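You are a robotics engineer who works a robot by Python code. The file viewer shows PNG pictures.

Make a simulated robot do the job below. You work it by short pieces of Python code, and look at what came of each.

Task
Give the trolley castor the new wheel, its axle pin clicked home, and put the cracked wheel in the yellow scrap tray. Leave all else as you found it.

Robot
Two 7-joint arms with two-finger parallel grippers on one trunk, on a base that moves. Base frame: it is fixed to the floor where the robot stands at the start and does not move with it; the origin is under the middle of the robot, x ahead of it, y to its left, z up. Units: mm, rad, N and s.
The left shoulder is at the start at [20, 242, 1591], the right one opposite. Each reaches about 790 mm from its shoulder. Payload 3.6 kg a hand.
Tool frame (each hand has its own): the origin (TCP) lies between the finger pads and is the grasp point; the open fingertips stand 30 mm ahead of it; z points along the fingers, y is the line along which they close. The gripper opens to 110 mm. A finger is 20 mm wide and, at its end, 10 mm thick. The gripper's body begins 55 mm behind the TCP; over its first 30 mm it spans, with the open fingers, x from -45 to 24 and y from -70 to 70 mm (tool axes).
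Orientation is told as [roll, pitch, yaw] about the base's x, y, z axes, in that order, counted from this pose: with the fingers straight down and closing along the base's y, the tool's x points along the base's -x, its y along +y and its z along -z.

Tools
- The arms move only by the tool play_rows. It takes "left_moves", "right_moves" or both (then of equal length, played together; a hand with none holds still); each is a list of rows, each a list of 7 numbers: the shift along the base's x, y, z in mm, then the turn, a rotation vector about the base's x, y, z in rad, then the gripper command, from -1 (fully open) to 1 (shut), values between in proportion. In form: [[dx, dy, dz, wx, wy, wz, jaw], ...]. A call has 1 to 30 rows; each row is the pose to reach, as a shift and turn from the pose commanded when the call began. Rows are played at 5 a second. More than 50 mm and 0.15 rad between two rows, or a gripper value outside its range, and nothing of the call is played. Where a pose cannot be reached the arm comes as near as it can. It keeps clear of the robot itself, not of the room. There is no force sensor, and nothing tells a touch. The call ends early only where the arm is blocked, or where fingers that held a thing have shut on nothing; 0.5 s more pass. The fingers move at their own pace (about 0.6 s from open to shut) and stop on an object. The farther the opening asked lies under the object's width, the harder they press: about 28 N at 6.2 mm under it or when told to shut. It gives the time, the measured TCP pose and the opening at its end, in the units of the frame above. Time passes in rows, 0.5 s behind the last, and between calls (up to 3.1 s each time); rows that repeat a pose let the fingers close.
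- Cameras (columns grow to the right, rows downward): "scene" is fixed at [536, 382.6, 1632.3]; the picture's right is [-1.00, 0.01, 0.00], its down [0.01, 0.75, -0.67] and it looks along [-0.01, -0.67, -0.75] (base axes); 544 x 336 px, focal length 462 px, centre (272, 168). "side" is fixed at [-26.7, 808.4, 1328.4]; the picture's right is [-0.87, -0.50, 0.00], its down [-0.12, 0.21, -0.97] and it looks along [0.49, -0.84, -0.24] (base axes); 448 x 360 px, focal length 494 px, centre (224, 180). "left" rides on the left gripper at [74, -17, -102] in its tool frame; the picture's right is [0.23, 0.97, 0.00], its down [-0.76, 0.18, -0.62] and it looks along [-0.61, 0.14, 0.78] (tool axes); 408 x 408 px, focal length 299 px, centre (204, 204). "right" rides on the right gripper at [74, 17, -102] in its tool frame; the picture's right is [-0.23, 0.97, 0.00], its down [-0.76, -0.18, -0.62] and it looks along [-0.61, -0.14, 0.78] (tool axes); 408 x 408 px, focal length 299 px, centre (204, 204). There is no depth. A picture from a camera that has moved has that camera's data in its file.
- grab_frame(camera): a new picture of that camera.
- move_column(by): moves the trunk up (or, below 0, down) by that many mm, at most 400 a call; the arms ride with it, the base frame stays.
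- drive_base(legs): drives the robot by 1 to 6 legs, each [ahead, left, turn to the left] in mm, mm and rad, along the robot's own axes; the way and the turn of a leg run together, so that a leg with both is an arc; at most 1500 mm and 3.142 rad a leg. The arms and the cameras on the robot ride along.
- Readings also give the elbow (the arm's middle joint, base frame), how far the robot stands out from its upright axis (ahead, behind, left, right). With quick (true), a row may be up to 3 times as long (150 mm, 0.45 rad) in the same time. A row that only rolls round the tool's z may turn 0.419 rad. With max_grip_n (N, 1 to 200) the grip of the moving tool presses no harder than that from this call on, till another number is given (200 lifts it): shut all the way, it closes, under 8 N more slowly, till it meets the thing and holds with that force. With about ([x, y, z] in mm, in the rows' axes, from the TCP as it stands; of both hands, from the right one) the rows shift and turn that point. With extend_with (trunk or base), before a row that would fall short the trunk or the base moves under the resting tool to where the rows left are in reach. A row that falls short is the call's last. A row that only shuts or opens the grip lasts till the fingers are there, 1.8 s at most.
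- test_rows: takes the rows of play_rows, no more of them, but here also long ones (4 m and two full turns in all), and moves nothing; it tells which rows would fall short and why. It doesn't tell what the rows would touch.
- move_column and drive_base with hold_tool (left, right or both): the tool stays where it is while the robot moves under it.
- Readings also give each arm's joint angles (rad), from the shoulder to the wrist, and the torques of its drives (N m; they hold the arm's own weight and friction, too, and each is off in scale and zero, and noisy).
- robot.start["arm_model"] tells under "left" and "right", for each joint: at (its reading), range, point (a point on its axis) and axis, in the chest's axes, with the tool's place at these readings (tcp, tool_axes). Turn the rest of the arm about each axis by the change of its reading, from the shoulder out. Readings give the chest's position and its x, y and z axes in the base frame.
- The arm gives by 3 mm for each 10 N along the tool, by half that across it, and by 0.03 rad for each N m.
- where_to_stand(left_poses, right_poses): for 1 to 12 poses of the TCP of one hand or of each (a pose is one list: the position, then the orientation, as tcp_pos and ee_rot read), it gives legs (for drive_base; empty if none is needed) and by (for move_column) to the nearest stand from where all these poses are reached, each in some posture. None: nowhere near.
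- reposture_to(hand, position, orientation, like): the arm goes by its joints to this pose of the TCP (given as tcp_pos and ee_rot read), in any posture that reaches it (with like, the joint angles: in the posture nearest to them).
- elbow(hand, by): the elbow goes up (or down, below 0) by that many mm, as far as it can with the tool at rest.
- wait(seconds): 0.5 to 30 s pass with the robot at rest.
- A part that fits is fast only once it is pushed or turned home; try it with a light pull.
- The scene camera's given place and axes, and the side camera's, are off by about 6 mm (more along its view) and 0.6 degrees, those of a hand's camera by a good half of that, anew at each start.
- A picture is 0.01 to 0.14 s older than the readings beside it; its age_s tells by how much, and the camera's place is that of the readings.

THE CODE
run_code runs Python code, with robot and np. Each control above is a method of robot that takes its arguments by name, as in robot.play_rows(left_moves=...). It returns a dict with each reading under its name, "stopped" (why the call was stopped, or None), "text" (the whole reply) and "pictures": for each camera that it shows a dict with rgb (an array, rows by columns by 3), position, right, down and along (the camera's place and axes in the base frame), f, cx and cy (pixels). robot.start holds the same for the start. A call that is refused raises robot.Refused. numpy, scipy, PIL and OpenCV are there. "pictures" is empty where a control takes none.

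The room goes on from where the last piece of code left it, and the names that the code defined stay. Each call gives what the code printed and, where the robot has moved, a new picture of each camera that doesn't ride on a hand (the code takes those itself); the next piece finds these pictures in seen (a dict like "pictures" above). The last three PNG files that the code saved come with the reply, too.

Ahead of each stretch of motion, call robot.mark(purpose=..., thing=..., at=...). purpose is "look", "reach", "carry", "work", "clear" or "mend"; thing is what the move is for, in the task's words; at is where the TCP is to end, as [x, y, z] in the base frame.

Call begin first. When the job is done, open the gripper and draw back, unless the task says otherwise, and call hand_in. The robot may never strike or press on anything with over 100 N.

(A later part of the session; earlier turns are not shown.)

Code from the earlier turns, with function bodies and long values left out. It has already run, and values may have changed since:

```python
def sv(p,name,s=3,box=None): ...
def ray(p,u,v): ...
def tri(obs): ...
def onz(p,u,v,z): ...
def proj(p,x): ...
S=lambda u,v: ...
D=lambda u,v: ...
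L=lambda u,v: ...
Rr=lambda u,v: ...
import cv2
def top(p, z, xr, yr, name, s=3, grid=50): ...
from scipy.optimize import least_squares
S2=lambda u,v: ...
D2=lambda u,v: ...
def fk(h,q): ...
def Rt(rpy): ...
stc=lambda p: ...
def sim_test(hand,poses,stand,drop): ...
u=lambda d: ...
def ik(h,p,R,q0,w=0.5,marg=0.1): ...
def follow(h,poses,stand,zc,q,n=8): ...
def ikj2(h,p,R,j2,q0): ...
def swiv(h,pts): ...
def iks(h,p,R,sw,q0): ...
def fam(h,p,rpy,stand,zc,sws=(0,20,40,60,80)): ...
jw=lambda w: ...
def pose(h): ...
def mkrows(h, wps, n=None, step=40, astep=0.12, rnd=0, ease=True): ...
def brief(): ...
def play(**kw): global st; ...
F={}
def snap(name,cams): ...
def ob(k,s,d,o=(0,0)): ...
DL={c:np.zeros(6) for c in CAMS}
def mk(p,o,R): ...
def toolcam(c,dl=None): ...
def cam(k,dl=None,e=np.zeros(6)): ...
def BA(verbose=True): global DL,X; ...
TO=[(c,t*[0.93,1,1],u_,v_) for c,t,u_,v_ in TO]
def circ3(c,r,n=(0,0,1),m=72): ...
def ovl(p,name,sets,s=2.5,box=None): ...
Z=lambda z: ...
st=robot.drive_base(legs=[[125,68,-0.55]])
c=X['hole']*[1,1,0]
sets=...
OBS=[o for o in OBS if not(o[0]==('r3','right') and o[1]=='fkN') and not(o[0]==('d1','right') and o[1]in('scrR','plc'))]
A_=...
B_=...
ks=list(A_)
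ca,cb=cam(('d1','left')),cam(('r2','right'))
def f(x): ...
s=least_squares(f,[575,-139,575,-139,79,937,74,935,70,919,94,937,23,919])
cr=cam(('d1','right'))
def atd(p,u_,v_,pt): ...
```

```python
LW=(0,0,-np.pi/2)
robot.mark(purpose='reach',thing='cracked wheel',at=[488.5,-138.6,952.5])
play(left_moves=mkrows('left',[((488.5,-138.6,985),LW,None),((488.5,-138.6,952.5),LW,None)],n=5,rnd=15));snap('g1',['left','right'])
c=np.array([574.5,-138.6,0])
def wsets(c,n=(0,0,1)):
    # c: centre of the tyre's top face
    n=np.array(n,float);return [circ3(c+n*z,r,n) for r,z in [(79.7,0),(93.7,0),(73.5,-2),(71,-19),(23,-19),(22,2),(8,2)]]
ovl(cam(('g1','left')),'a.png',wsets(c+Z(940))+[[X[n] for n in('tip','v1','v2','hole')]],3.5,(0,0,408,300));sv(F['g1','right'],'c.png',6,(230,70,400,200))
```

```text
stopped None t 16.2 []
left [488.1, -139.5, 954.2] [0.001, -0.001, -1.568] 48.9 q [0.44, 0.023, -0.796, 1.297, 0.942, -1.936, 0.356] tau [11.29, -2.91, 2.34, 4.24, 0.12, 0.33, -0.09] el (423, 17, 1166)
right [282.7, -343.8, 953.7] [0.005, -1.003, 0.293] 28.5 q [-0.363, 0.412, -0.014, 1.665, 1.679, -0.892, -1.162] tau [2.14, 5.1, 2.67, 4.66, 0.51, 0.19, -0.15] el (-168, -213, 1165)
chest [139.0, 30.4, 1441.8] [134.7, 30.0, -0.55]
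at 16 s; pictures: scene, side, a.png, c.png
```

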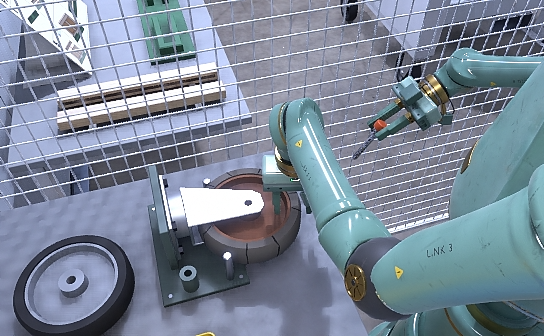

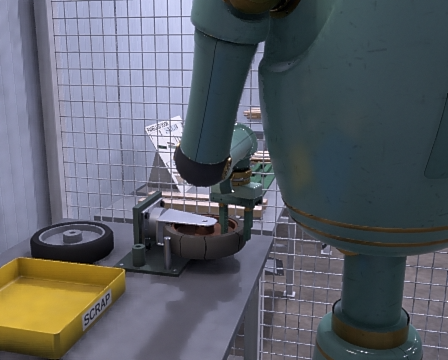

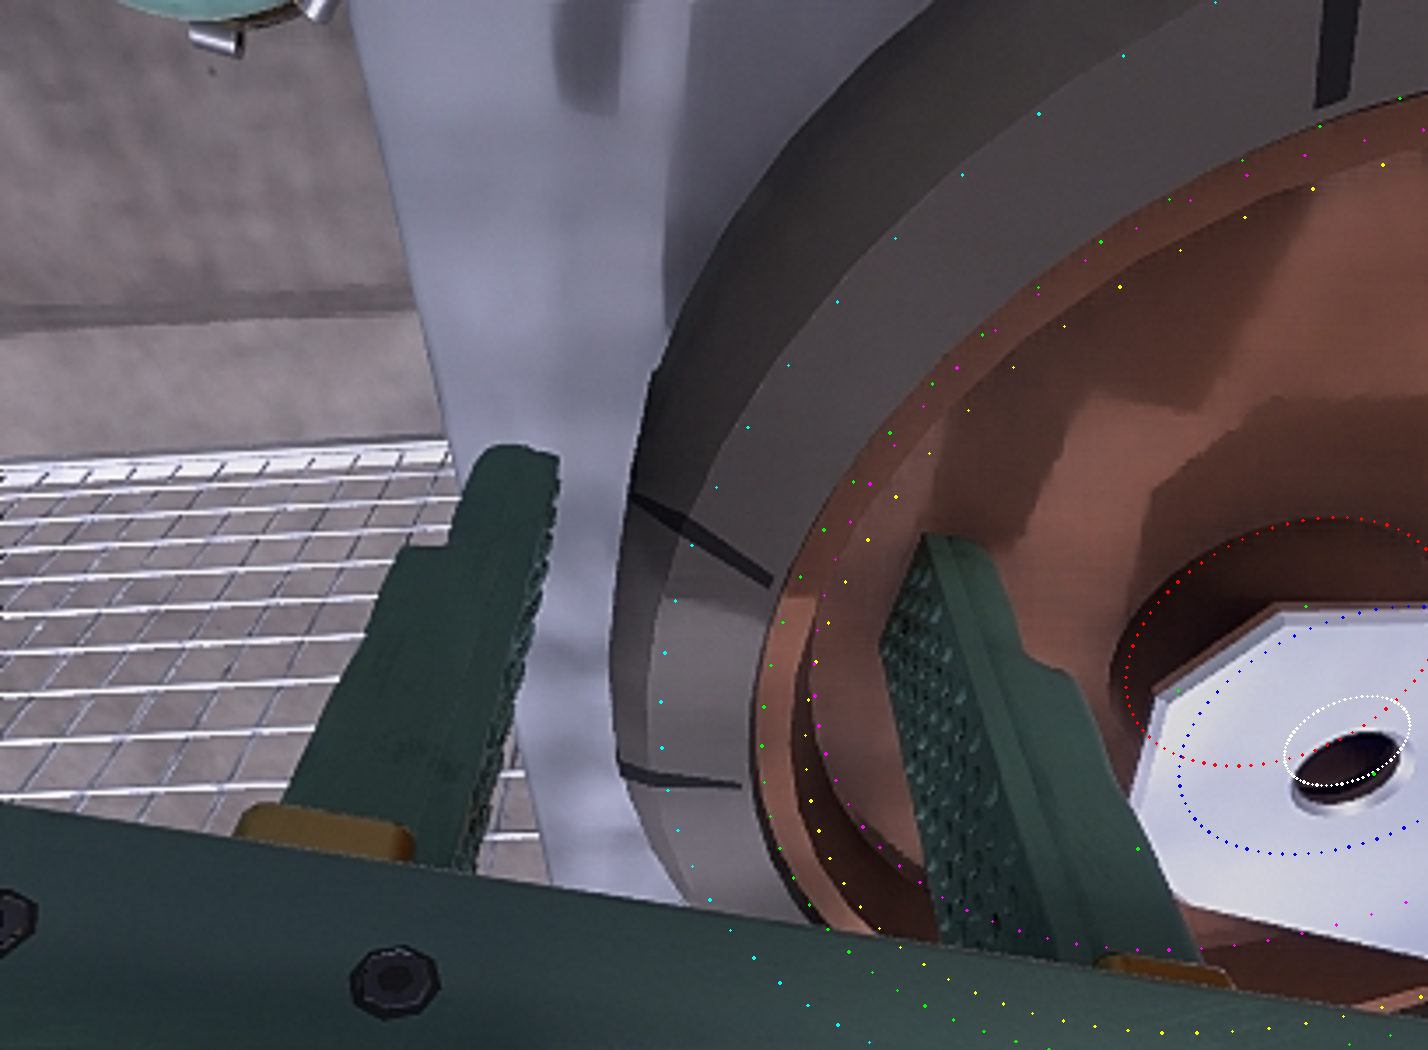

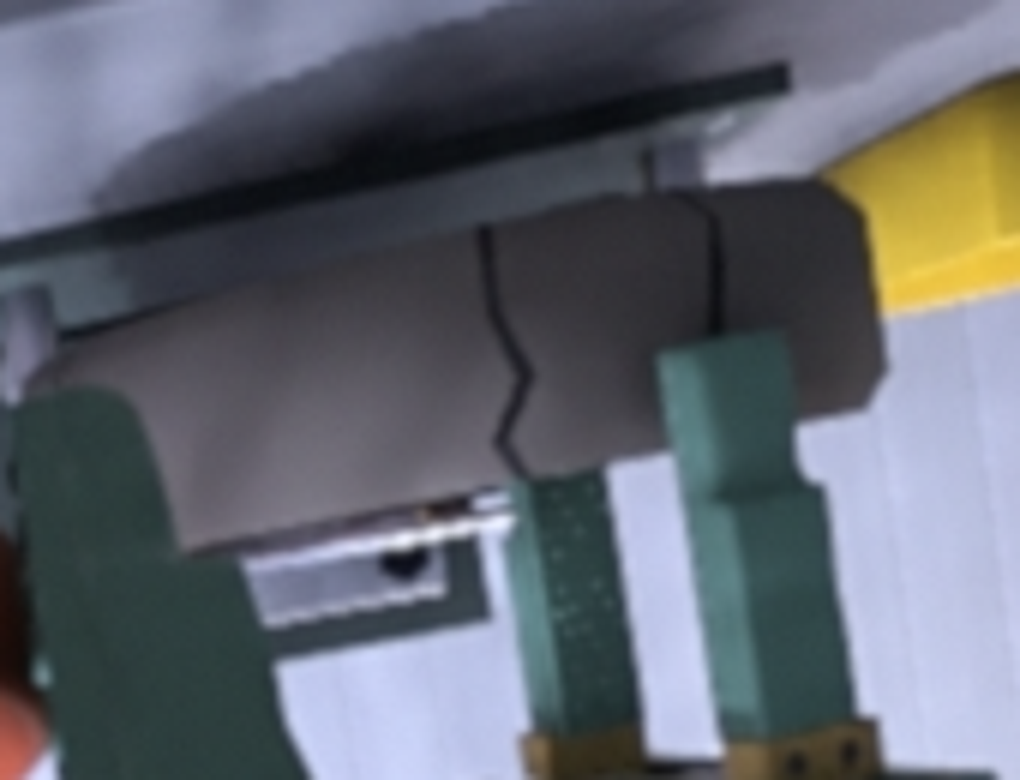

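```python
from scipy.ndimage import map_coordinates,gaussian_filter
ob(('g1','left'),3.5,dict(v1=(1280,613),tip=(1155,698),tipT=(1166,715),hole=(1352,772)))
FORK=lambda:np.array([X[n] for n in('fkN','v1','tip','v2','v3','fkF')])
def lmask(k,fork=True):
    tc=toolcam('left');w=F[k]['w']/2;m=np.ones((408,408),np.uint8)
    for sg in(-1,1):
        for y1,z0,z1 in [(11,10,31),(17,-20,13),(20,-55,-15)]:
            b=[[x,sg*(w+y),z] for x in(-11,11) for y in(-1,y1) for z in(z0,z1)]
            cv2.fillConvexPoly(m,cv2.convexHull(proj(tc,b).round().astype(np.int32)),0)
    cv2.fillConvexPoly(m,np.array([[0,227],[408,289],[408,408],[0,408]],np.int32),0)
    if fork: cv2.fillConvexPoly(m,cv2.convexHull(proj(cam(k),np.r_[FORK()+Z(3),FORK()-Z(4)]).round().astype(np.int32)),0)
    m[:2]=0;m[:,:2]=0;m[:,-2:]=0
    return cv2.erode(m,np.ones((5,5),np.uint8))
def edges(k,cm,c,r,n,mask,rng=3,thr=2.0,sel=None):
    im=gaussian_filter(np.array(F[k]['rgb'],float),(0.7,0.7,0));m=int(max(40,r*3));p3=circ3(c,r,n,m);uv=proj(cm,p3)
    t=np.roll(uv,-1,0)-np.roll(uv,1,0);t/=np.linalg.norm(t,axis=1)[:,None];nn=np.c_[t[:,1],-t[:,0]];out=[];ss=np.arange(-rng-.5,rng+.51,0.25)
    for i in range(m):
        u_,v_=uv[i]
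        if not(0<=u_<mask.shape[1] and 0<=v_<mask.shape[0]) or not mask[int(v_),int(u_)]: continue
        if sel and not sel(p3[i],c): continue
        pr=np.mean([[map_coordinates(im[...,ch],[v_-.5+ss*nn[i,1]+q*t[i,1],u_-.5+ss*nn[i,0]+q*t[i,0]],order=1,mode='nearest') for ch in range(3)] for q in(-1.5,0,1.5)],0)
        g=np.linalg.norm(pr[:,4:]-pr[:,:-4],axis=0);j=g.argmax()
        if 0<j<len(g)-1 and g[j]>thr: out.append(uv[i]+nn[i]*ss[j+2])
    return np.array(out).reshape(-1,2)
def cres(cm,uv,c,r,n):
    # image distance (px) of points uv to the projected circle
    if len(uv)==0: return np.zeros(0)
    d=cm['along']+np.outer((uv[:,0]-cm['cx'])/cm['f'],cm['right'])+np.outer((uv[:,1]-cm['cy'])/cm['f'],cm['down'])
    p=cm['position']+d*(((c-cm['position'])@n)/(d@n))[:,None];e=p-c;e/=np.linalg.norm(e,axis=1)[:,None]
    a0=proj(cm,c+r*e);tt=proj(cm,c+r*e+0.1*np.cross(n,e))-a0;tt/=np.linalg.norm(tt,axis=1)[:,None]
    return (uv-a0)[:,0]*tt[:,1]-(uv-a0)[:,1]*tt[:,0]
G_={'tin':[(750,720),(818,922),(790,570),(900,405),(1100,235),(1300,128),(1420,90)],'rin':[(792,720),(878,932),(815,600),(945,420),(1120,278),(1310,185),(820,850)],'web':[(815,740),(850,825),(915,878),(808,670)],'sh':[(648,700),(680,525),(780,355),(950,172),(1190,5),(692,895)],'hb':[(1110,680),(1170,575),(1330,517),(1415,535)]}
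BA(False)
def f(x):
    r=[];cs=[cam(('d1','left'),None,np.r_[x[12:15],0,0,0]),cam(('g1','left'),None,np.r_[x[15:18],0,0,0]),cam(('r2','right'))]
    for i,k in enumerate(ks):
        c=np.r_[x[:2],x[3+2*i]];n=np.array([0,0,1.])
        r+=[cres(cs[0],np.array(A_[k])/5+[178,0],c,x[2+2*i],n),cres(cs[1],np.array(G_[k])/3.5,c,x[2+2*i],n)]
        r+=[0.5*cres(cs[2],np.array(B_[k])/4+[30,0],np.r_[x[18:20],c[2]],x[2+2*i],n)]
    for cm,kk in zip(cs,[('d1','left'),('g1','left')]): r+=[proj(cm,X[o[1]])-o[2:] for o in OBS if o[0]==kk]
    return np.concatenate(r+[x[12:18]*0.5,(x[18:20]-X['hole'][:2])*.3])
s=least_squares(f,[575,-139,79,937,74,935,70,919,94,937,23,919]+[0]*6+[575,-139],loss='soft_l1',f_scale=0.5);print(X['hole'],s.x[:2].round(1),dict(zip(ks,s.x[2:12].reshape(-1,2).round(1))),s.x[12:].round(1),s.fun.round(1));print(DL)
```

```text
[ 574.52186531 -138.52669574  948.35934305] [ 577.  -139.9] {'tin': array([ 81.1, 936.7]), 'rin': array([ 74.7, 934.5]), 'web': array([ 71.2, 918.7]), 'sh': array([ 95.6, 937.6]), 'hb': array([ 25. , 920.2])} [ 1.100e+00 -4.000e-01 -1.000e-01  2.100e+00  5.000e-01 -9.000e-01
  5.769e+02 -1.386e+02] [-0.6 -0.9  0.   0.5 -0.8  0.  -0.9 -0.2  1.1  0.2  0.5  0.8 -0.2  0.
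  0.  -0.7 -0.1  0.4 -0.2 -0.7  1.2  0.8 -0.5  0.2 -1.5  0.  -0.2 -0.5
  0.3 -0.6  0.4 -2.1  0.4  0.5  0.3  0.9 -0.1 -0.2 -0.2 -0.2  1.4  0.8
 -0.4 -0.1  1.8  2.9  0.1 -0.6 -0.3 -0.7 -1.5  1.2 -0.7  3.8  1.8  1.8
  0.   0.1 -1.5  0.1 -0.4  0.7  0.6  0.4 -0.   0.3  0.3 -1.3  0.   0.
 -0.8 -0.5  0.4 -0.2  0.4 -0.2 -0.2 -0.   0.4  0.4 -1.1 -0.  -0.8  0.3
  2.1  2.   0.6 -0.   0.1  0.7 -0.1  1.7 -0.2 -0.3 -0.2 -0.3  0.2  0.5
  0.1 -0.3 -0.3 -0.2 -0.1 -1.5  0.2  1.3  0.6 -0.2 -0.1  1.1  0.2 -0.5
  0.7 -0. ]
{'scene': array([ 3.82017226e-01,  5.40060964e+00,  1.58767165e+00, -9.98868551e-04,
       -8.10650792e-04, -1.88872871e-03]), 'side': array([ 9.98392193e-01,  2.34158762e+00,  2.14250115e+00, -1.05231266e-03,
        1.87152198e-03, -7.79713572e-04]), 'left': array([-3.87529638e+00, -2.71787117e-01,  3.88085647e+00,  2.06200307e-03,
       -3.71565103e-03,  2.11877307e-03]), 'right': array([ 2.1764677 , -2.17931459, -1.3280212 , -0.00395499, -0.00282752,
       -0.00375674])}
at 16 s; pictures: none, as the robot has not moved
```

```python
PROF={'sh':(94.5,0),'tin':(80.3,0),'rin':(74.2,-2),'web':(71,-18.5),'hb':(24,-18.5)}
def nvec(a_,b_): n=np.array([a_,b_,1.]);return n/np.linalg.norm(n)
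def vis(name,cm):
    o=cm['position']
    def facing(p,c): # >0: the inward-facing wall at p is seen
        e=p-c;e/=np.linalg.norm(e);d=o-p;return -(e@d)/np.linalg.norm(d)
    return {'web':lambda p,c:facing(p,c)>0.15,'hb':lambda p,c:facing(p,c)<-0.2,'tin':lambda p,c:facing(p,c)<0.1,'rout':lambda p,c:facing(p,c)>0.3}.get(name)
KS=[('d1','left'),('g1','left')];MK=[lmask(k) for k in KS];names=list(PROF)
x=np.r_[575.5,-139,939,0,0,[1,0,0,2,.5,-.9],np.zeros(6),np.array([PROF[n] for n in names]).ravel()]
def un(x): return x[:3],nvec(*x[3:5]),[cam(k,None,np.r_[x[5+3*i:8+3*i],x[11+3*i:14+3*i]]) for i,k in enumerate(KS)],dict(zip(names,x[17:].reshape(-1,2)))
for rng in (4,2.5,1.5):
    c,n,cs,pf=un(x);E={(i,nm):edges(KS[i],cs[i],c+n*pf[nm][1],pf[nm][0],n,MK[i],rng,1.5,vis(nm,cs[i])) for i in(0,1) for nm in names}
    def f(x):
        c,n,cs,pf=un(x);r=[0.5*cres(cs[i],e,c+n*pf[nm][1],pf[nm][0],n) for (i,nm),e in E.items()]
        for cm,kk in zip(cs,KS): r+=[proj(cm,X[o[1]])-o[2:] for o in OBS if o[0]==kk]
        return np.concatenate(r+[x[5:11]*0.5,x[11:17]*250,[pf['sh'][1]*10,pf['tin'][1]*10,(pf['web'][1]-pf['hb'][1])*10]])
    s=least_squares(f,x,loss='soft_l1',f_scale=0.4,x_scale='jac');x=s.x
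c,n,cs,pf=un(x);print(c.round(1),n.round(4),x[5:17].round(3),{k:v.round(1) for k,v in pf.items()})
print({k:(len(e),cres(cs[k[0]],e,c+n*pf[k[1]][1],pf[k[1]][0],n).std().round(2)) for k,e in E.items()})
ovl(cs[1],'a.png',[circ3(c+n*z,r,n,150) for r,z in pf.values()],4,(130,0,408,300));ovl(cs[0],'b.png',[circ3(c+n*z,r,n,150) for r,z in pf.values()],4,(130,0,408,300))
```

```text
[ 577.2 -140.5  936.8] [0.0036 0.0026 1.    ] [ 9.040e-01 -1.110e-01  5.330e-01  1.748e+00  7.520e-01 -4.920e-01
  0.000e+00  0.000e+00  0.000e+00  0.000e+00  0.000e+00 -1.000e-03] {'sh': array([96.,  0.]), 'tin': array([81.7, -0. ]), 'rin': array([75.4, -3.3]), 'web': array([ 71.3, -18.3]), 'hb': array([ 24.5, -18.3])}
{(0, 'sh'): (112, np.float64(0.36)), (0, 'tin'): (72, np.float64(0.3)), (0, 'rin'): (103, np.float64(0.27)), (0, 'web'): (13, np.float64(0.12)), (0, 'hb'): (24, np.float64(0.14)), (1, 'sh'): (64, np.float64(0.23)), (1, 'tin'): (59, np.float64(0.36)), (1, 'rin'): (72, np.float64(0.27)), (1, 'web'): (13, np.float64(0.12)), (1, 'hb'): (23, np.float64(0.13))}
at 16 s; pictures: a.png, b.png
```

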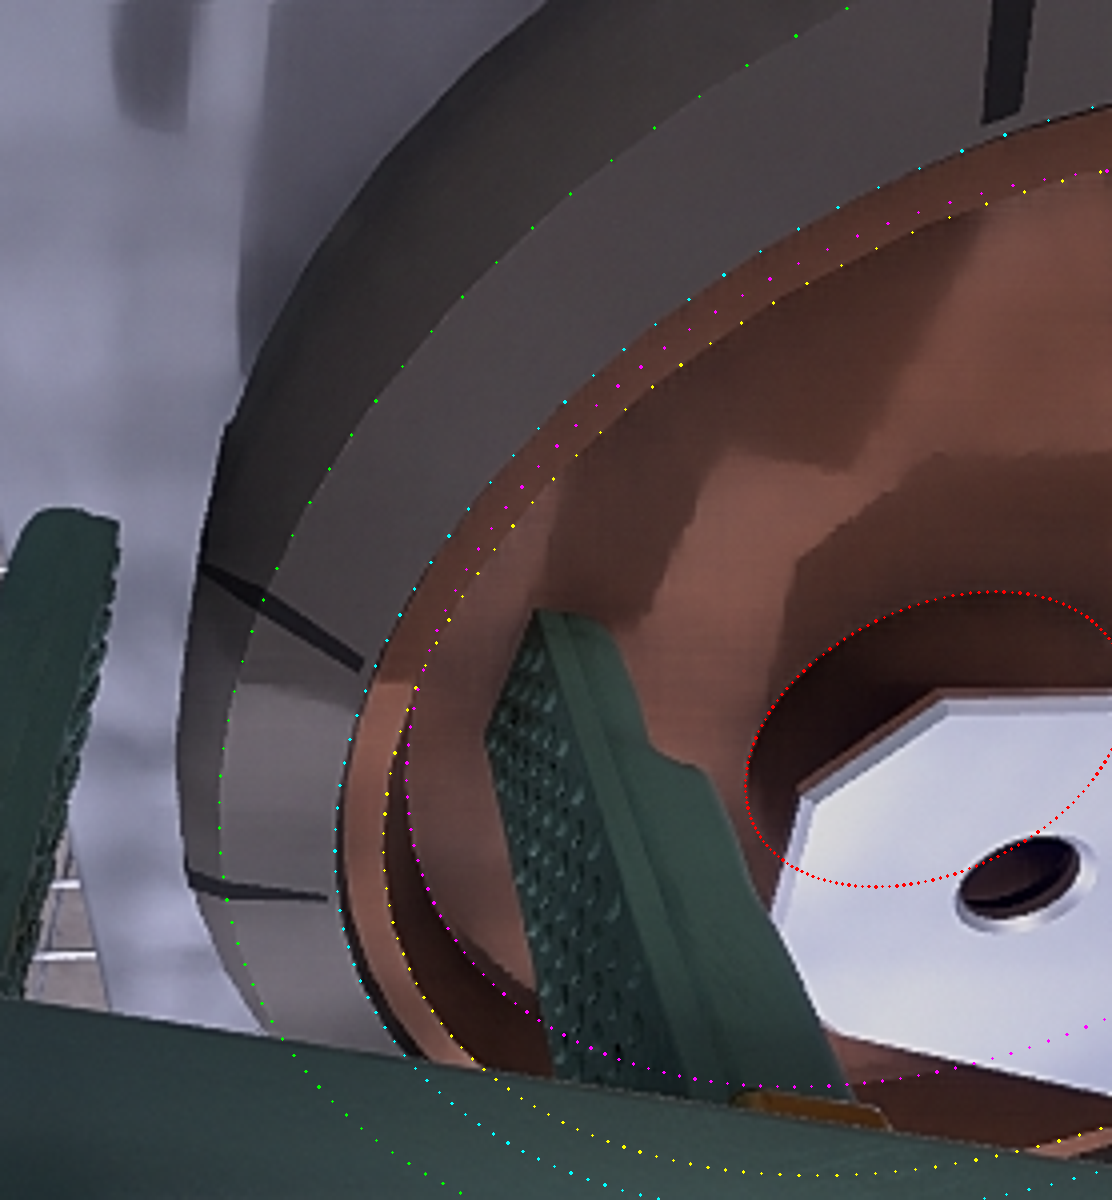

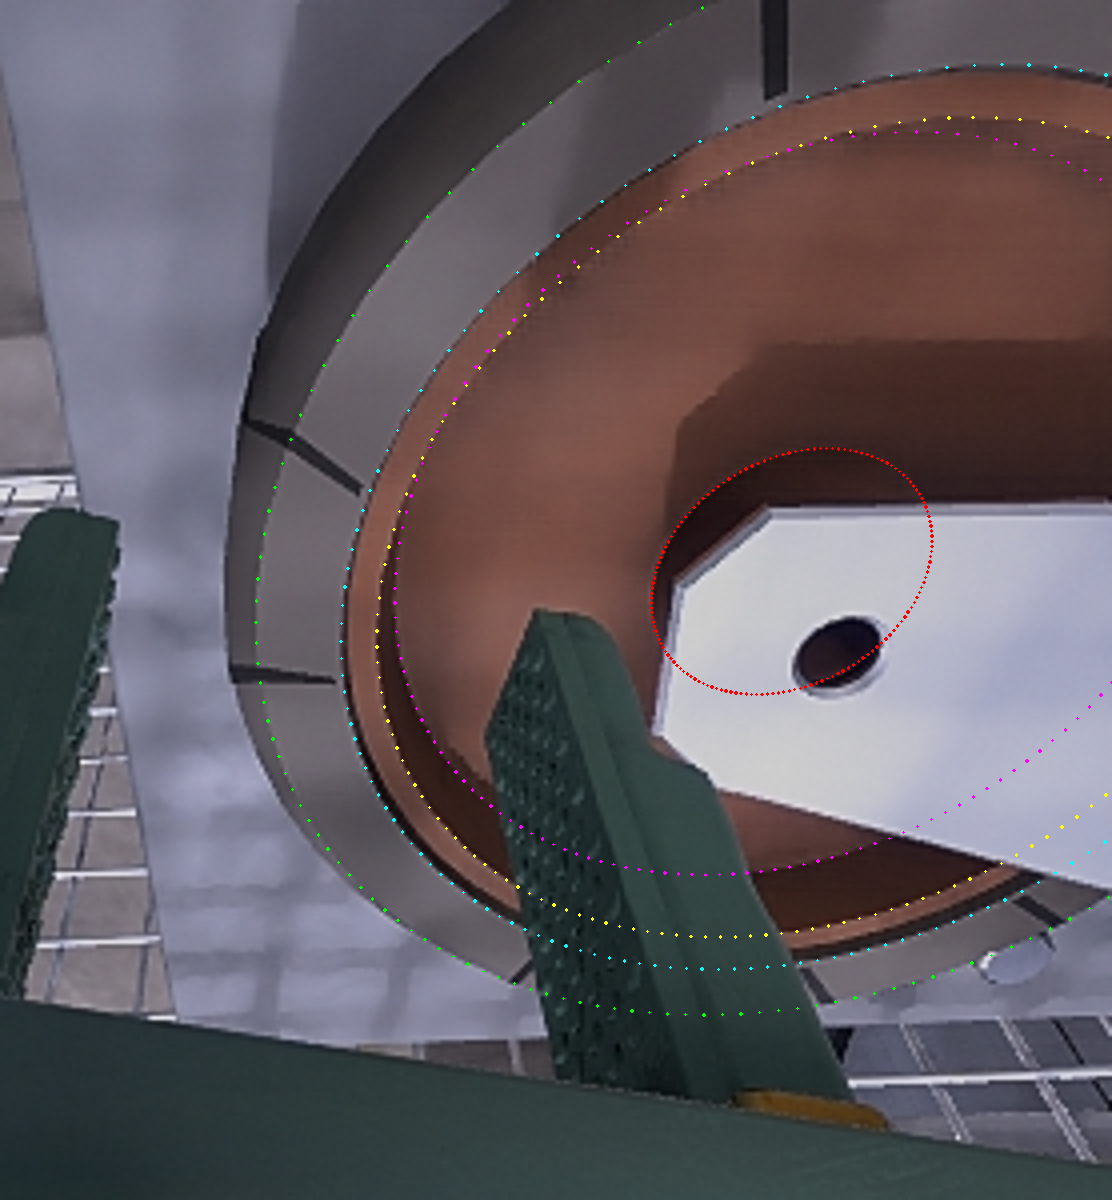

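```python
PROF={'sh':(94,0),'tin':(80,0),'rin':(73.9,-3.1),'web':(69.9,-18),'hb':(24,-18)}
def wfit(k,x0,fork=False,name=None,rngs=(5,3,1.5),extra={},thr=1.5):
    # pose of the wheel in the tool frame: centre of the tyre's top face, tilt
    tc=toolcam('left');m=lmask(k,fork);x=np.array(x0,float);pf=dict(PROF,**extra)
    nv=lambda x:-nvec(x[3],x[4])
    for rng in rngs:
        E={nm:edges(k,tc,x[:3]+nv(x)*z,r,nv(x),m,rng,thr,vis(nm,tc)) for nm,(r,z) in pf.items()}
        f=lambda x:np.concatenate([cres(tc,E[nm],x[:3]+nv(x)*z,r,nv(x)) for nm,(r,z) in pf.items()])
        s=least_squares(f,x,loss='cauchy',f_scale=0.2*rng+.1,x_scale='jac');x=s.x
    print(k,'tool',x[:3].round(2),x[3:].round(4),'n',{n:len(e) for n,e in E.items()},'mad',np.median(np.abs(s.fun)).round(2))
    R=Rt(F[k]['rot']);print('   world',(F[k]['tcp']+R@x[:3]).round(1),(R@nv(x)).round(4))
    if name: ovl(dict(tc,rgb=F[k]['rgb']),name,[circ3(x[:3]+nv(x)*z,r,nv(x),120) for r,z in pf.values()],3.5,(60,0,408,300))
    return x
xg1=wfit(('g1','left'),[0,85,14,0,0],True)
robot.mark(purpose='reach',thing='cracked wheel',at=[488.5,-138.6,952])
play(left_moves=[[0,0,-1,0,0,0,jw(38)],[0,0,-1,0,0,0,1]]);snap('g2',['left','right'])
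xg2=wfit(('g2','left'),xg1,True,'a.png');sv(F['g2','right'],'c.png',6,(230,70,400,200))
```

```text
('g1', 'left') tool [-0.22 85.12 14.44] [ 0.0015 -0.0042] n {'sh': 63, 'tin': 58, 'rin': 70, 'web': 12, 'hb': 23} mad 0.23
   world [ 573.2 -139.5  939.8] [ 3.2e-03 -5.0e-04  1.0e+00]
stopped None t 16.9 []
left [488.8, -140.2, 954.4] [0.001, -0.002, -1.567] 27.3 q [0.44, 0.021, -0.794, 1.297, 0.939, -1.934, 0.36] tau [9.7, -2.52, 2.17, 3.73, -0.18, 0.14, -0.1] el (423, 17, 1166)
right [282.5, -343.8, 953.7] [0.005, -1.003, 0.293] 28.5 q [-0.361, 0.412, -0.014, 1.665, 1.679, -0.892, -1.164] tau [1.83, 5.01, 2.37, 4.84, 0.44, 0.2, -0.05] el (-168, -213, 1165)
chest [138.8, 30.4, 1441.8] [134.7, 30.0, -0.55]
('g2', 'left') tool [-8.000e-02  8.718e+01  1.450e+01] [ 0.0037 -0.0047] n {'sh': 63, 'tin': 52, 'rin': 31, 'web': 9, 'hb': 25} mad 0.22
   world [ 576. -140.  940.] [ 0.0037 -0.0017  1.    ]
at 17 s; pictures: scene, side, a.png, c.png
```

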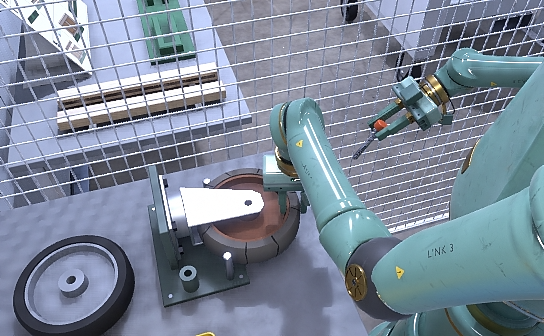

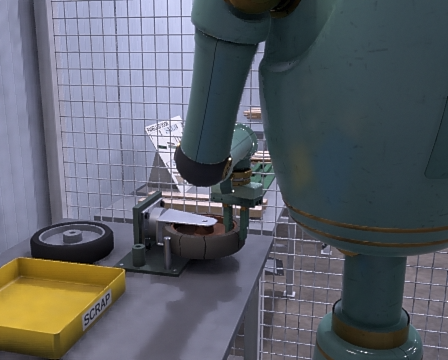

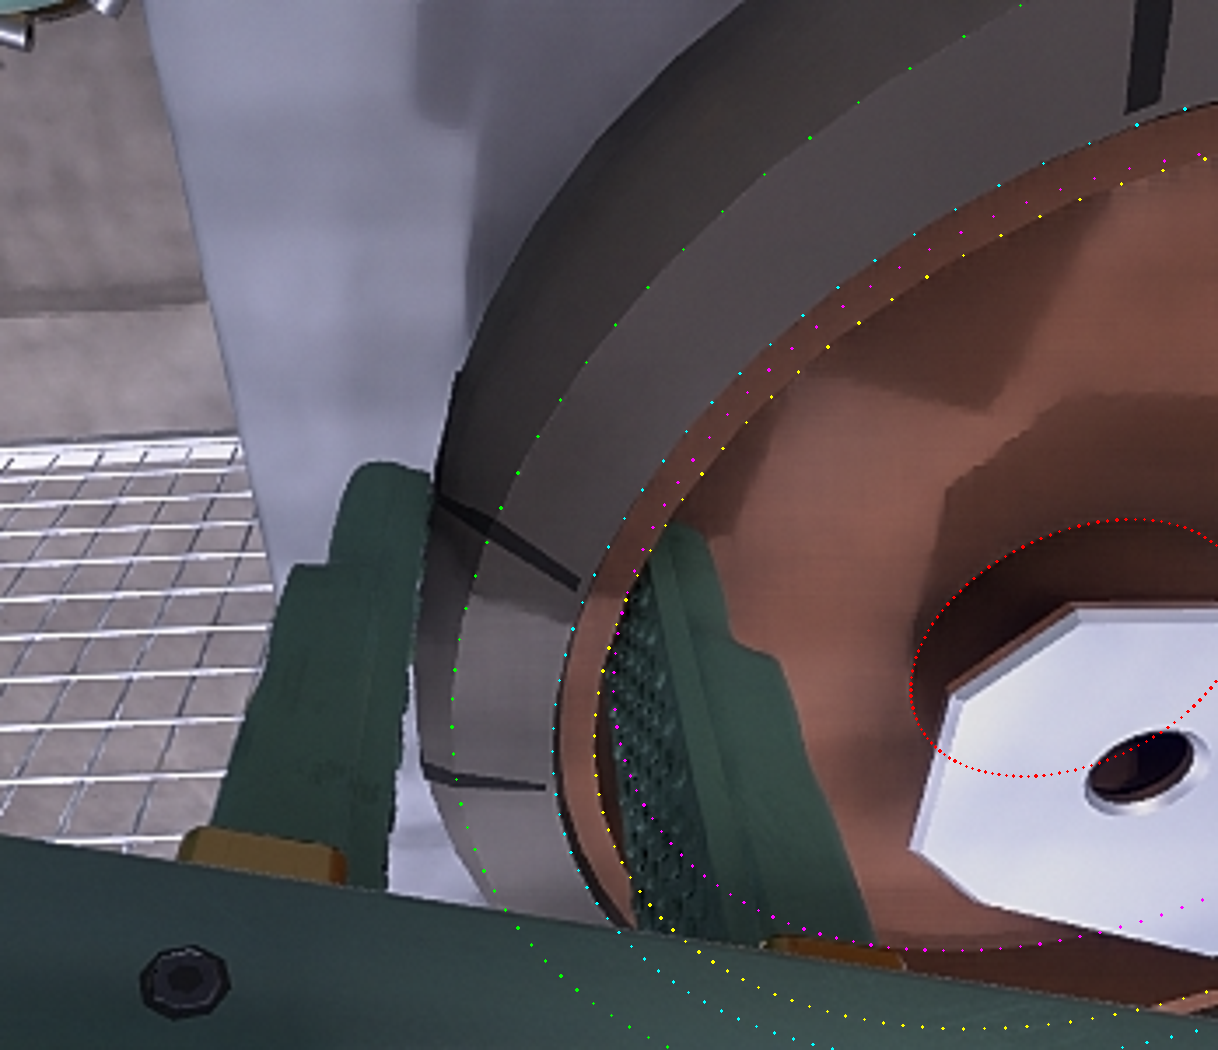

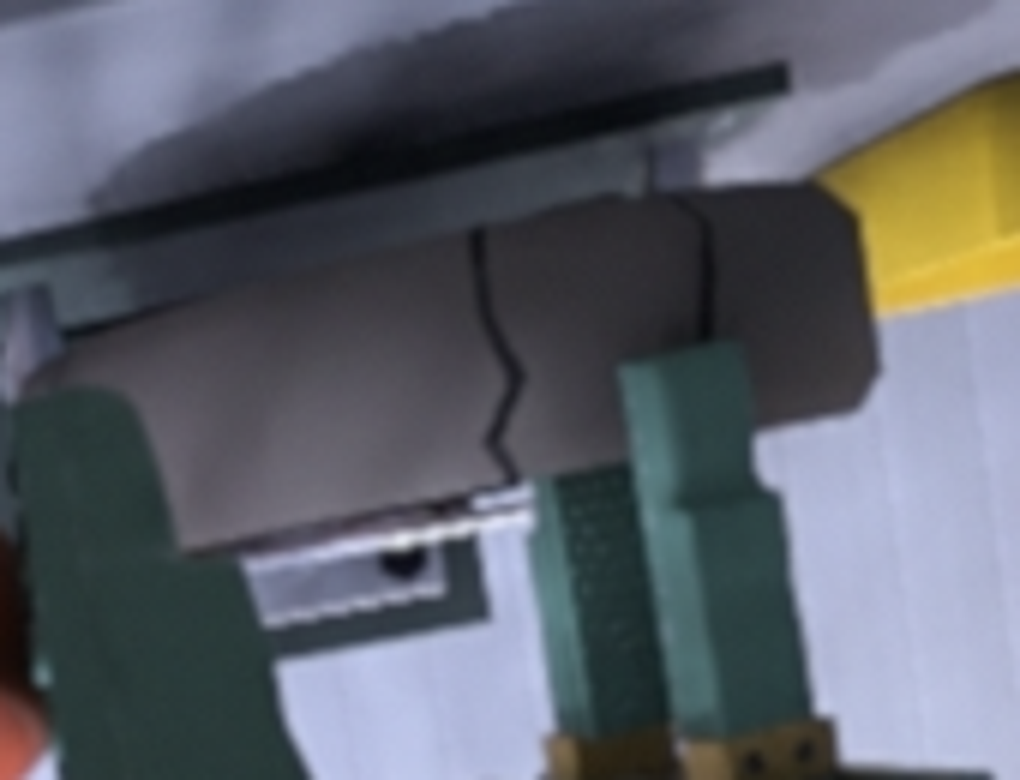

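```python
G0=np.array(st['left_tcp_pos'])
print(robot.test_rows(left_moves=[[-75,5,3,0,0,0,1],[-125,68,3,0,0,0,1],[-125,85,70,0,0,0,1],[0,220,70,0,0,0,1],[140,385,60,0,0,0,1],[140,385,-35,0,0,0,1]])['text'])
robot.mark(purpose='work',thing='cracked wheel',at=list(G0+[-80,6,3]))
play(left_moves=[[-d,d*0.075,z,0,0,0,1] for d,z in[(3,2),(12,3),(27,3),(45,3),(62,3.5),(74,4),(80,4)]]);snap('g3',['left','right'])
xg3=wfit(('g3','left'),xg2,True,'a.png');sv(F['g3','right'],'c.png',6,(230,60,408,200))
```

```text
every row is in reach
stopped None t 18.6 []
left [409.1, -132.5, 951.6] [-0.005, 0.001, -1.569] 27.3 q [0.283, -0.003, -0.86, 1.478, 0.887, -2.039, 0.522] tau [11.37, -6.72, 2.39, 7.26, 0.17, 0.08, -0.01] el (385, 43, 1148)
right [283.5, -342.2, 953.1] [0.006, -1.002, 0.291] 28.5 q [-0.363, 0.412, -0.014, 1.667, 1.679, -0.892, -1.162] tau [1.88, 5.04, 2.55, 4.81, 0.45, 0.19, -0.1] el (-170, -216, 1165)
chest [140.8, 27.9, 1442.1] [134.7, 30.0, -0.55]
('g3', 'left') tool [-0.86 87.14 14.48] [-0.0002 -0.0016] n {'sh': 64, 'tin': 51, 'rin': 32, 'web': 21, 'hb': 25} mad 0.21
   world [ 496.2 -133.2  936.7] [ 6.7e-03 -8.0e-04  1.0e+00]
at 19 s; pictures: scene, side, a.png, c.png
```

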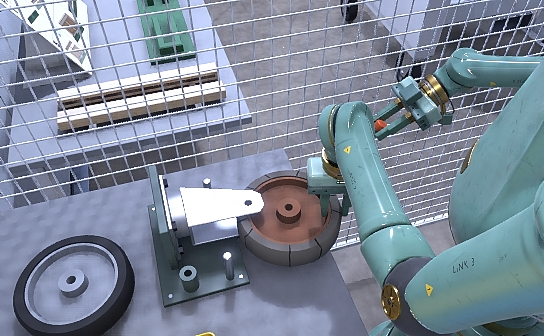

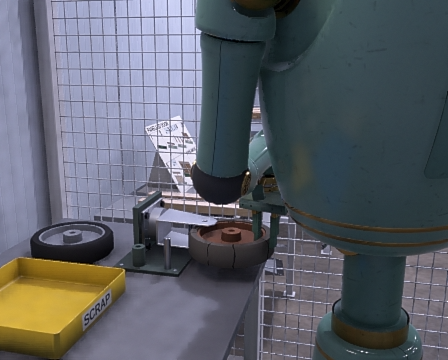

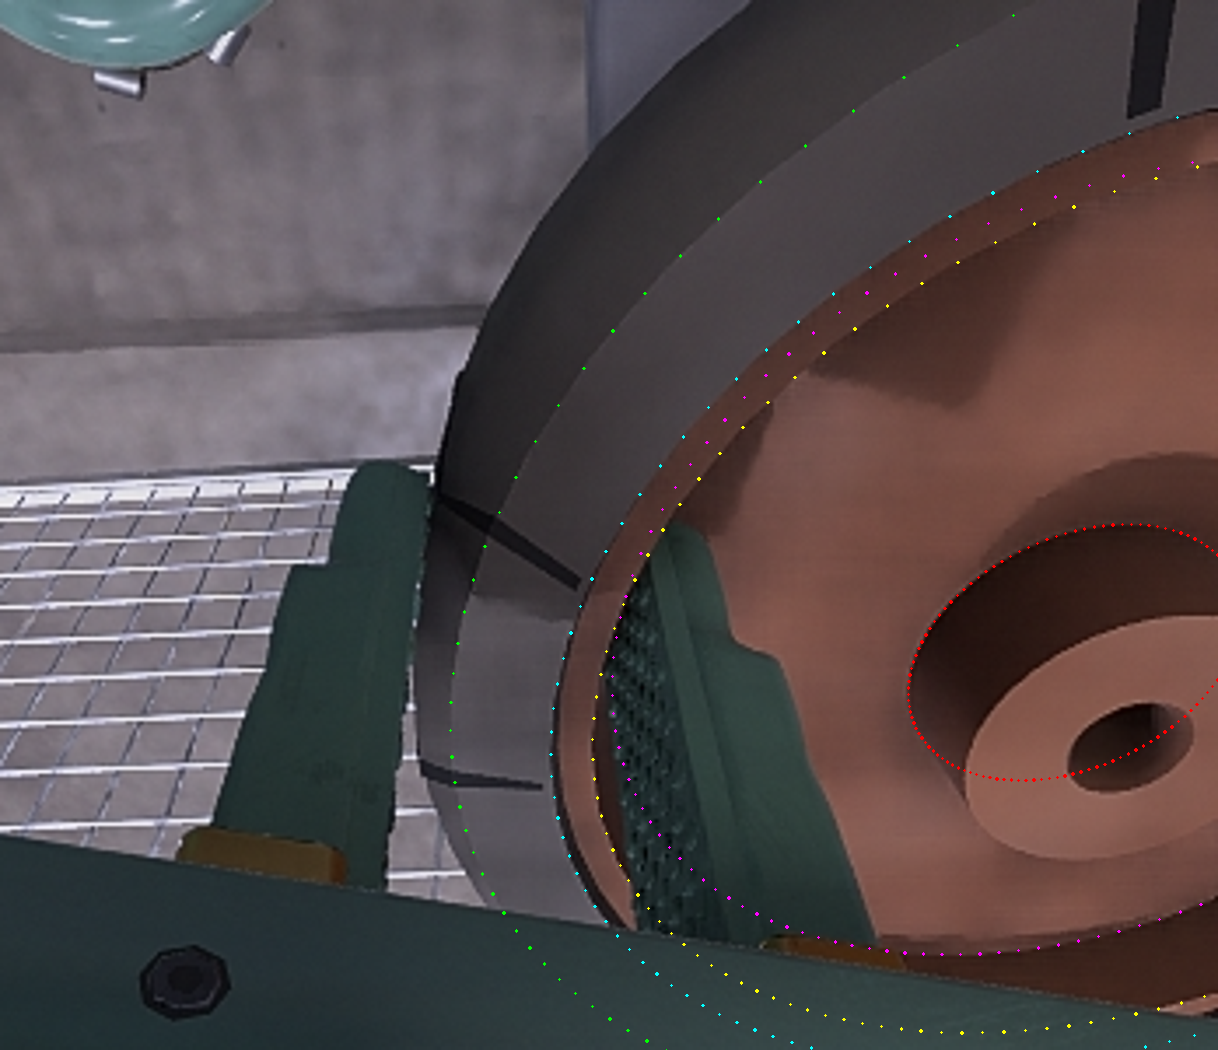

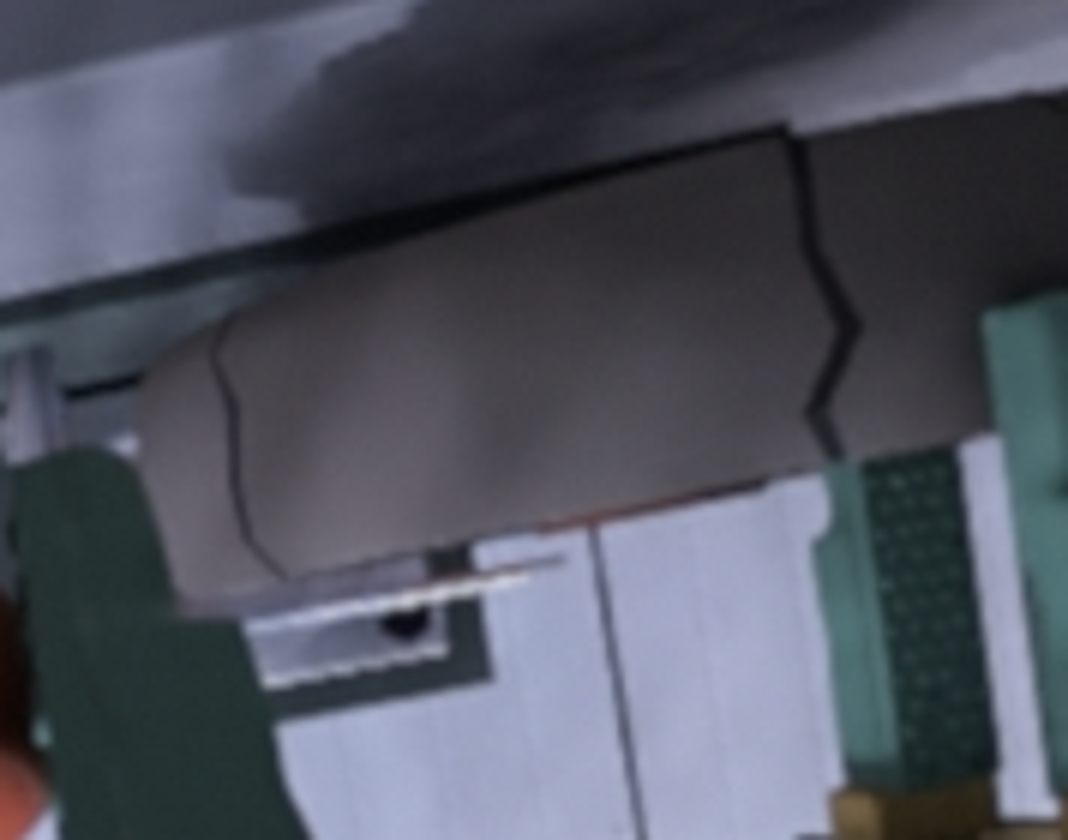

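```python
robot.mark(purpose='work',thing='cracked wheel',at=[385,-116,956])
play(left_moves=[[-6,3,3,0,0,0,1],[-17,11,4.5,0,0,0,1],[-24,17,4.5,0,0,0,1]]);snap('g4',['left','right'])
xg4=wfit(('g4','left'),xg3,True,'a.png');sv(F['g4','right'],'c.png',6,(230,60,408,200))
k=('g4','left');tc=toolcam('left');m=lmask(k);n=-nvec(*xg4[3:])
for nm,rz in dict(ht=(22,3),bore=(8,3)).items():
    for rng in(4,2):
        e=edges(k,tc,xg4[:3]+n*rz[1],rz[0],n,m,rng);s=least_squares(lambda q:cres(tc,e,xg4[:3]+n*q[1],q[0],n),rz,loss='cauchy');rz=s.x
    print(nm,rz,s.fun.std())
```

```text
stopped None t 19.6 []
left [383.7, -115.7, 959.9] [-0.023, -0.001, -1.573] 27.4 q [0.202, 0.017, -0.859, 1.602, 0.906, -2.119, 0.579] tau [12.05, -6.0, 2.08, 8.26, -0.74, -0.35, -0.02] el (374, 66, 1139)
right [283.4, -342.1, 953.1] [0.006, -1.002, 0.291] 28.5 q [-0.363, 0.412, -0.014, 1.667, 1.679, -0.892, -1.162] tau [1.61, 5.17, 2.62, 4.99, 0.4, 0.22, -0.08] el (-170, -216, 1165)
chest [140.6, 28.0, 1442.1] [134.7, 30.0, -0.55]
('g4', 'left') tool [-0.95 87.33 16.61] [ 0.0038 -0.0212] n {'sh': 65, 'tin': 52, 'rin': 33, 'web': 23, 'hb': 25} mad 0.18
   world [ 470.6 -116.9  941.3] [ 0.0442 -0.0029  0.999 ]
ht [22.03183453  1.88265485] 0.16284273280896724
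bore [8.12523437 1.88743447] 0.19663884383755717
at 20 s; pictures: scene, side, a.png, c.png
```

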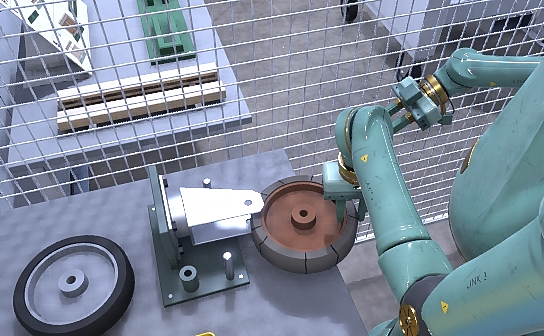

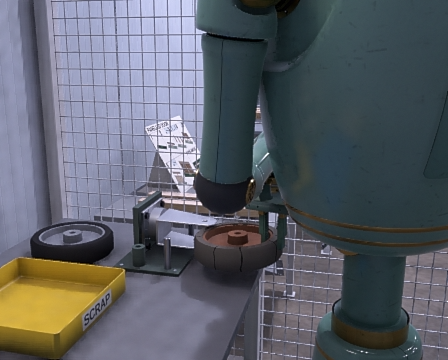

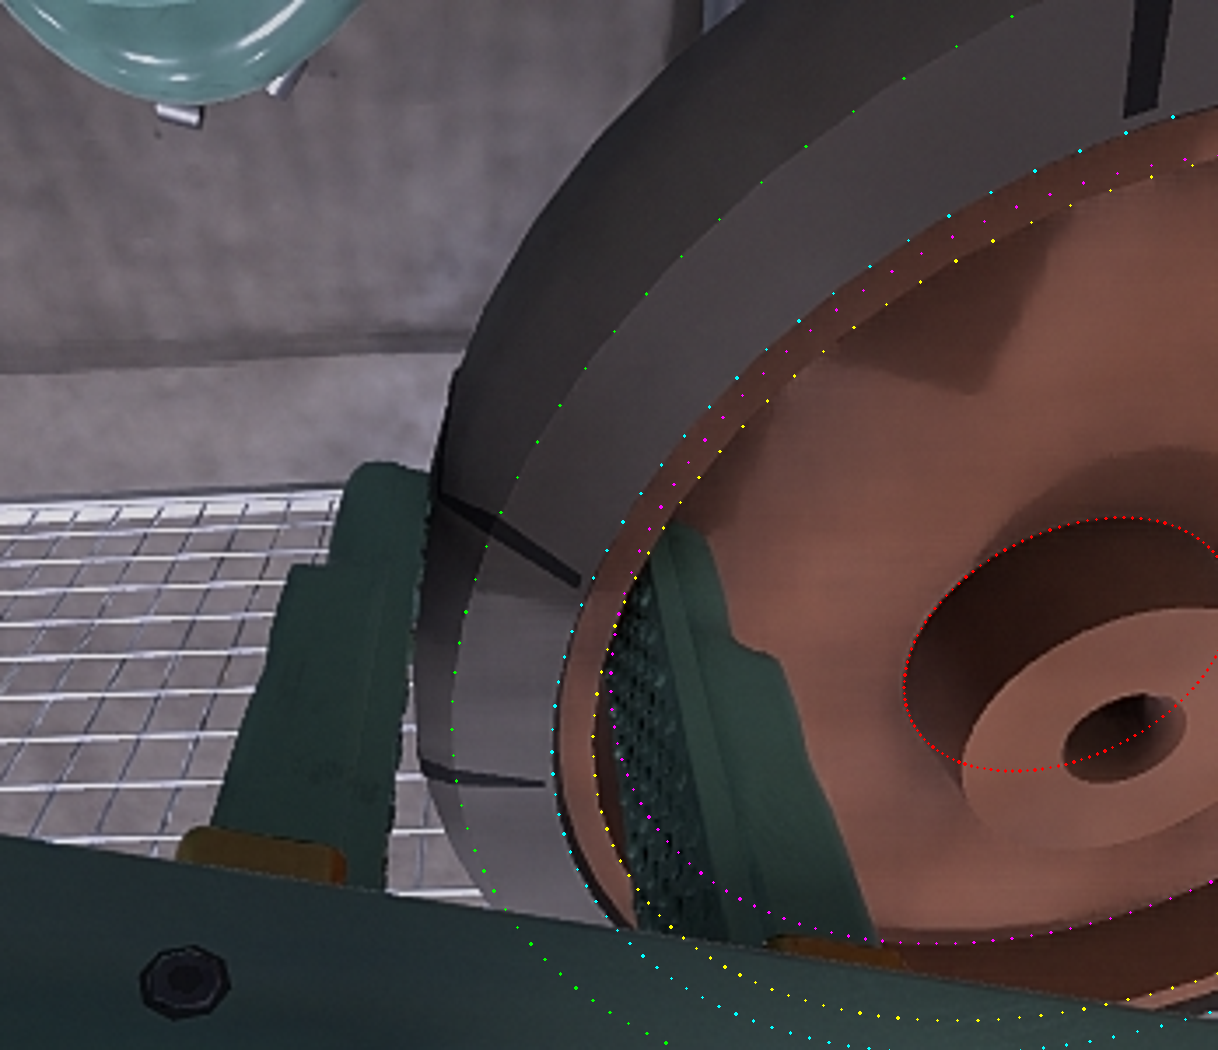

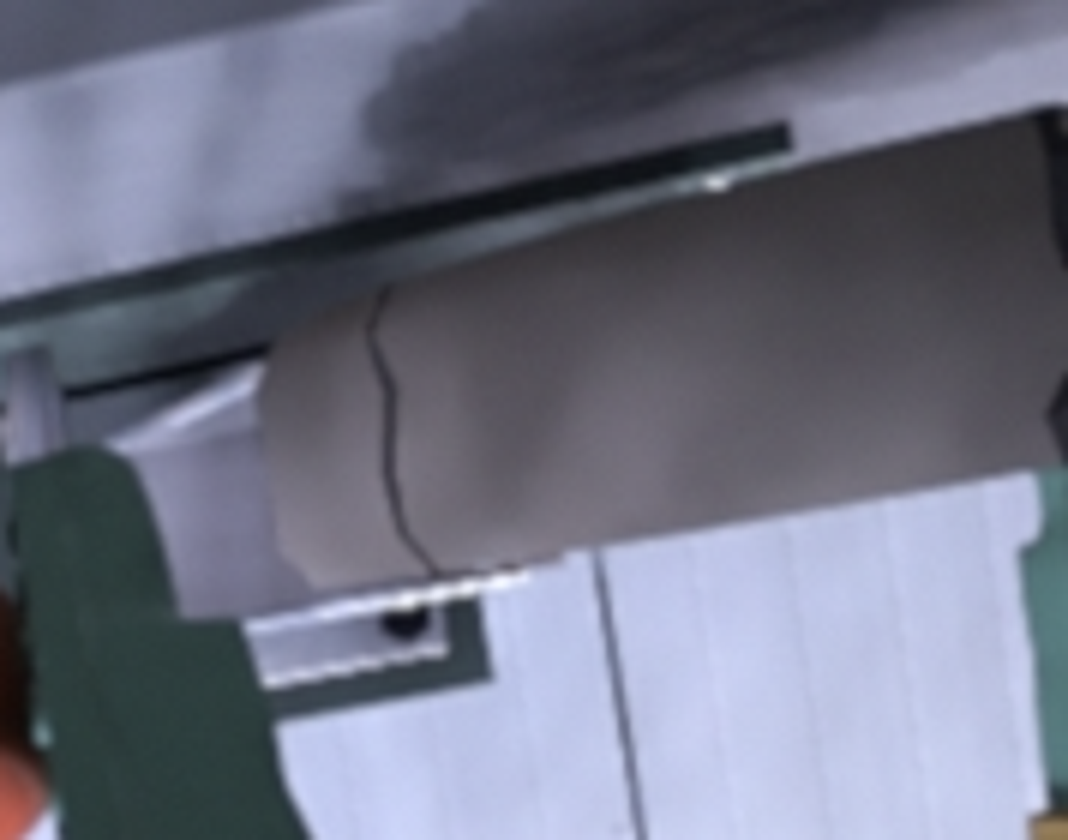

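```python
robot.mark(purpose='work',thing='cracked wheel',at=[379,-110,958])
play(left_moves=[[-2,2,-1,0,-0.018,0,1],[-5,6,-2,0,-0.035,0,1]]);snap('g5',['left','right'])
EX=dict(ht=(22,1.9),bore=(8.1,1.9))
xg5=wfit(('g5','left'),xg4,True,None,extra=EX);sv(F['g5','right'],'c.png',6,(230,60,408,200))
```

```text
stopped None t 20.5 []
left [379.1, -110.3, 957.7] [0.03, 0.002, -1.57] 28.2 q [0.182, 0.03, -0.897, 1.628, 0.84, -2.108, 0.607] tau [10.66, -6.38, 2.43, 9.01, -0.73, -0.47, -0.11] el (373, 72, 1138)
right [283.5, -342.4, 952.9] [0.006, -1.0, 0.291] 28.5 q [-0.363, 0.412, -0.014, 1.665, 1.679, -0.892, -1.162] tau [1.8, 5.26, 2.67, 4.58, 0.51, 0.19, -0.13] el (-170, -216, 1165)
chest [140.7, 27.5, 1442.1] [134.7, 30.0, -0.55]
('g5', 'left') tool [-0.93 87.55 20.3 ] [ 0.0043 -0.0581] n {'sh': 65, 'tin': 56, 'rin': 39, 'web': 23, 'hb': 26, 'ht': 45, 'bore': 40} mad 0.04
   world [ 467.2 -111.1  940. ] [ 0.028  -0.0063  0.9996]
at 20 s; pictures: scene, side, c.png
```

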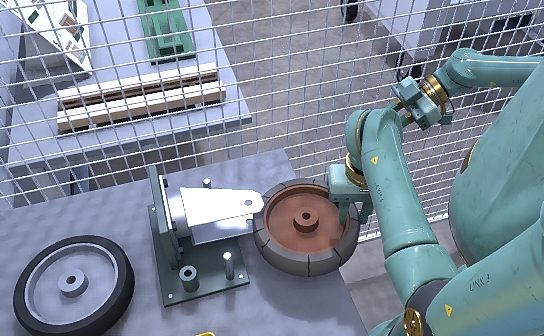

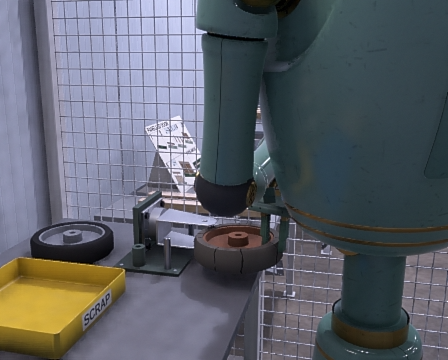

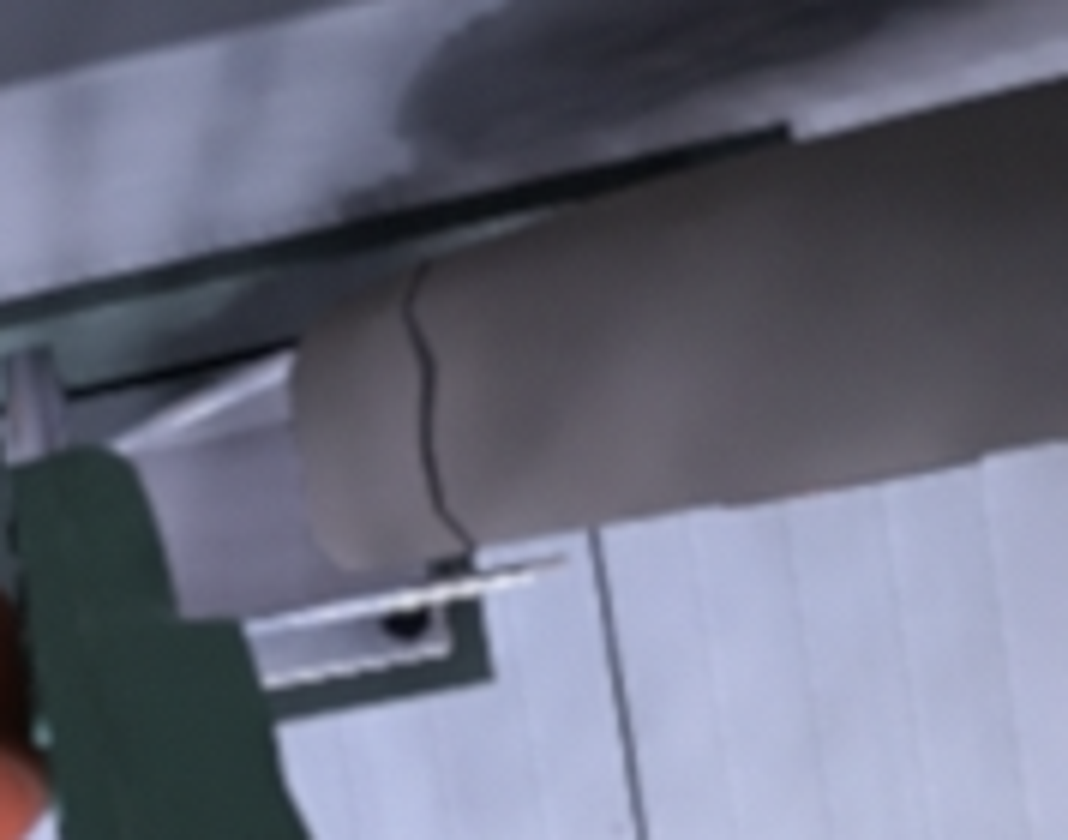

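```python
robot.mark(purpose='mend',thing='cracked wheel',at=[460,-133,958])
rows=[[d*81,-d*23,z,0,0,0,1] for d,z in[(0.03,1.5),(0.13,3),(0.3,3.3),(0.47,3.3),(0.6,3.3),(0.72,3.3),(0.84,3),(0.94,1.5),(1,-1)]]
play(left_moves=rows);snap('g6',['left','right','scene'])
xg6=wfit(('g6','left'),xg5,True,'a.png',extra=EX);sv(F['g6','right'],'c.png',6,(230,60,408,200))
```

```text
stopped None t 22.7 []
left [460.3, -133.0, 958.7] [0.052, 0.002, -1.569] 28.4 q [0.358, 0.024, -0.824, 1.428, 0.88, -2.007, 0.452] tau [13.75, -4.2, 2.92, 6.56, -0.88, -0.13, -0.09] el (408, 35, 1156)
right [283.2, -342.1, 953.0] [0.007, -1.001, 0.29] 28.5 q [-0.363, 0.412, -0.014, 1.665, 1.679, -0.892, -1.164] tau [2.06, 5.13, 2.72, 4.79, 0.49, 0.2, -0.08] el (-166, -211, 1167)
chest [140.4, 28.0, 1442.2] [134.7, 30.0, -0.55]
('g6', 'left') tool [-0.81 87.66 23.  ] [ 0.0021 -0.08  ] n {'sh': 66, 'tin': 57, 'rin': 41, 'web': 10, 'hb': 26, 'ht': 34, 'bore': 14} mad 0.22
   world [ 549.  -133.6  940.3] [ 0.0279 -0.004   0.9996]
at 23 s; pictures: scene, side, a.png, c.png
```

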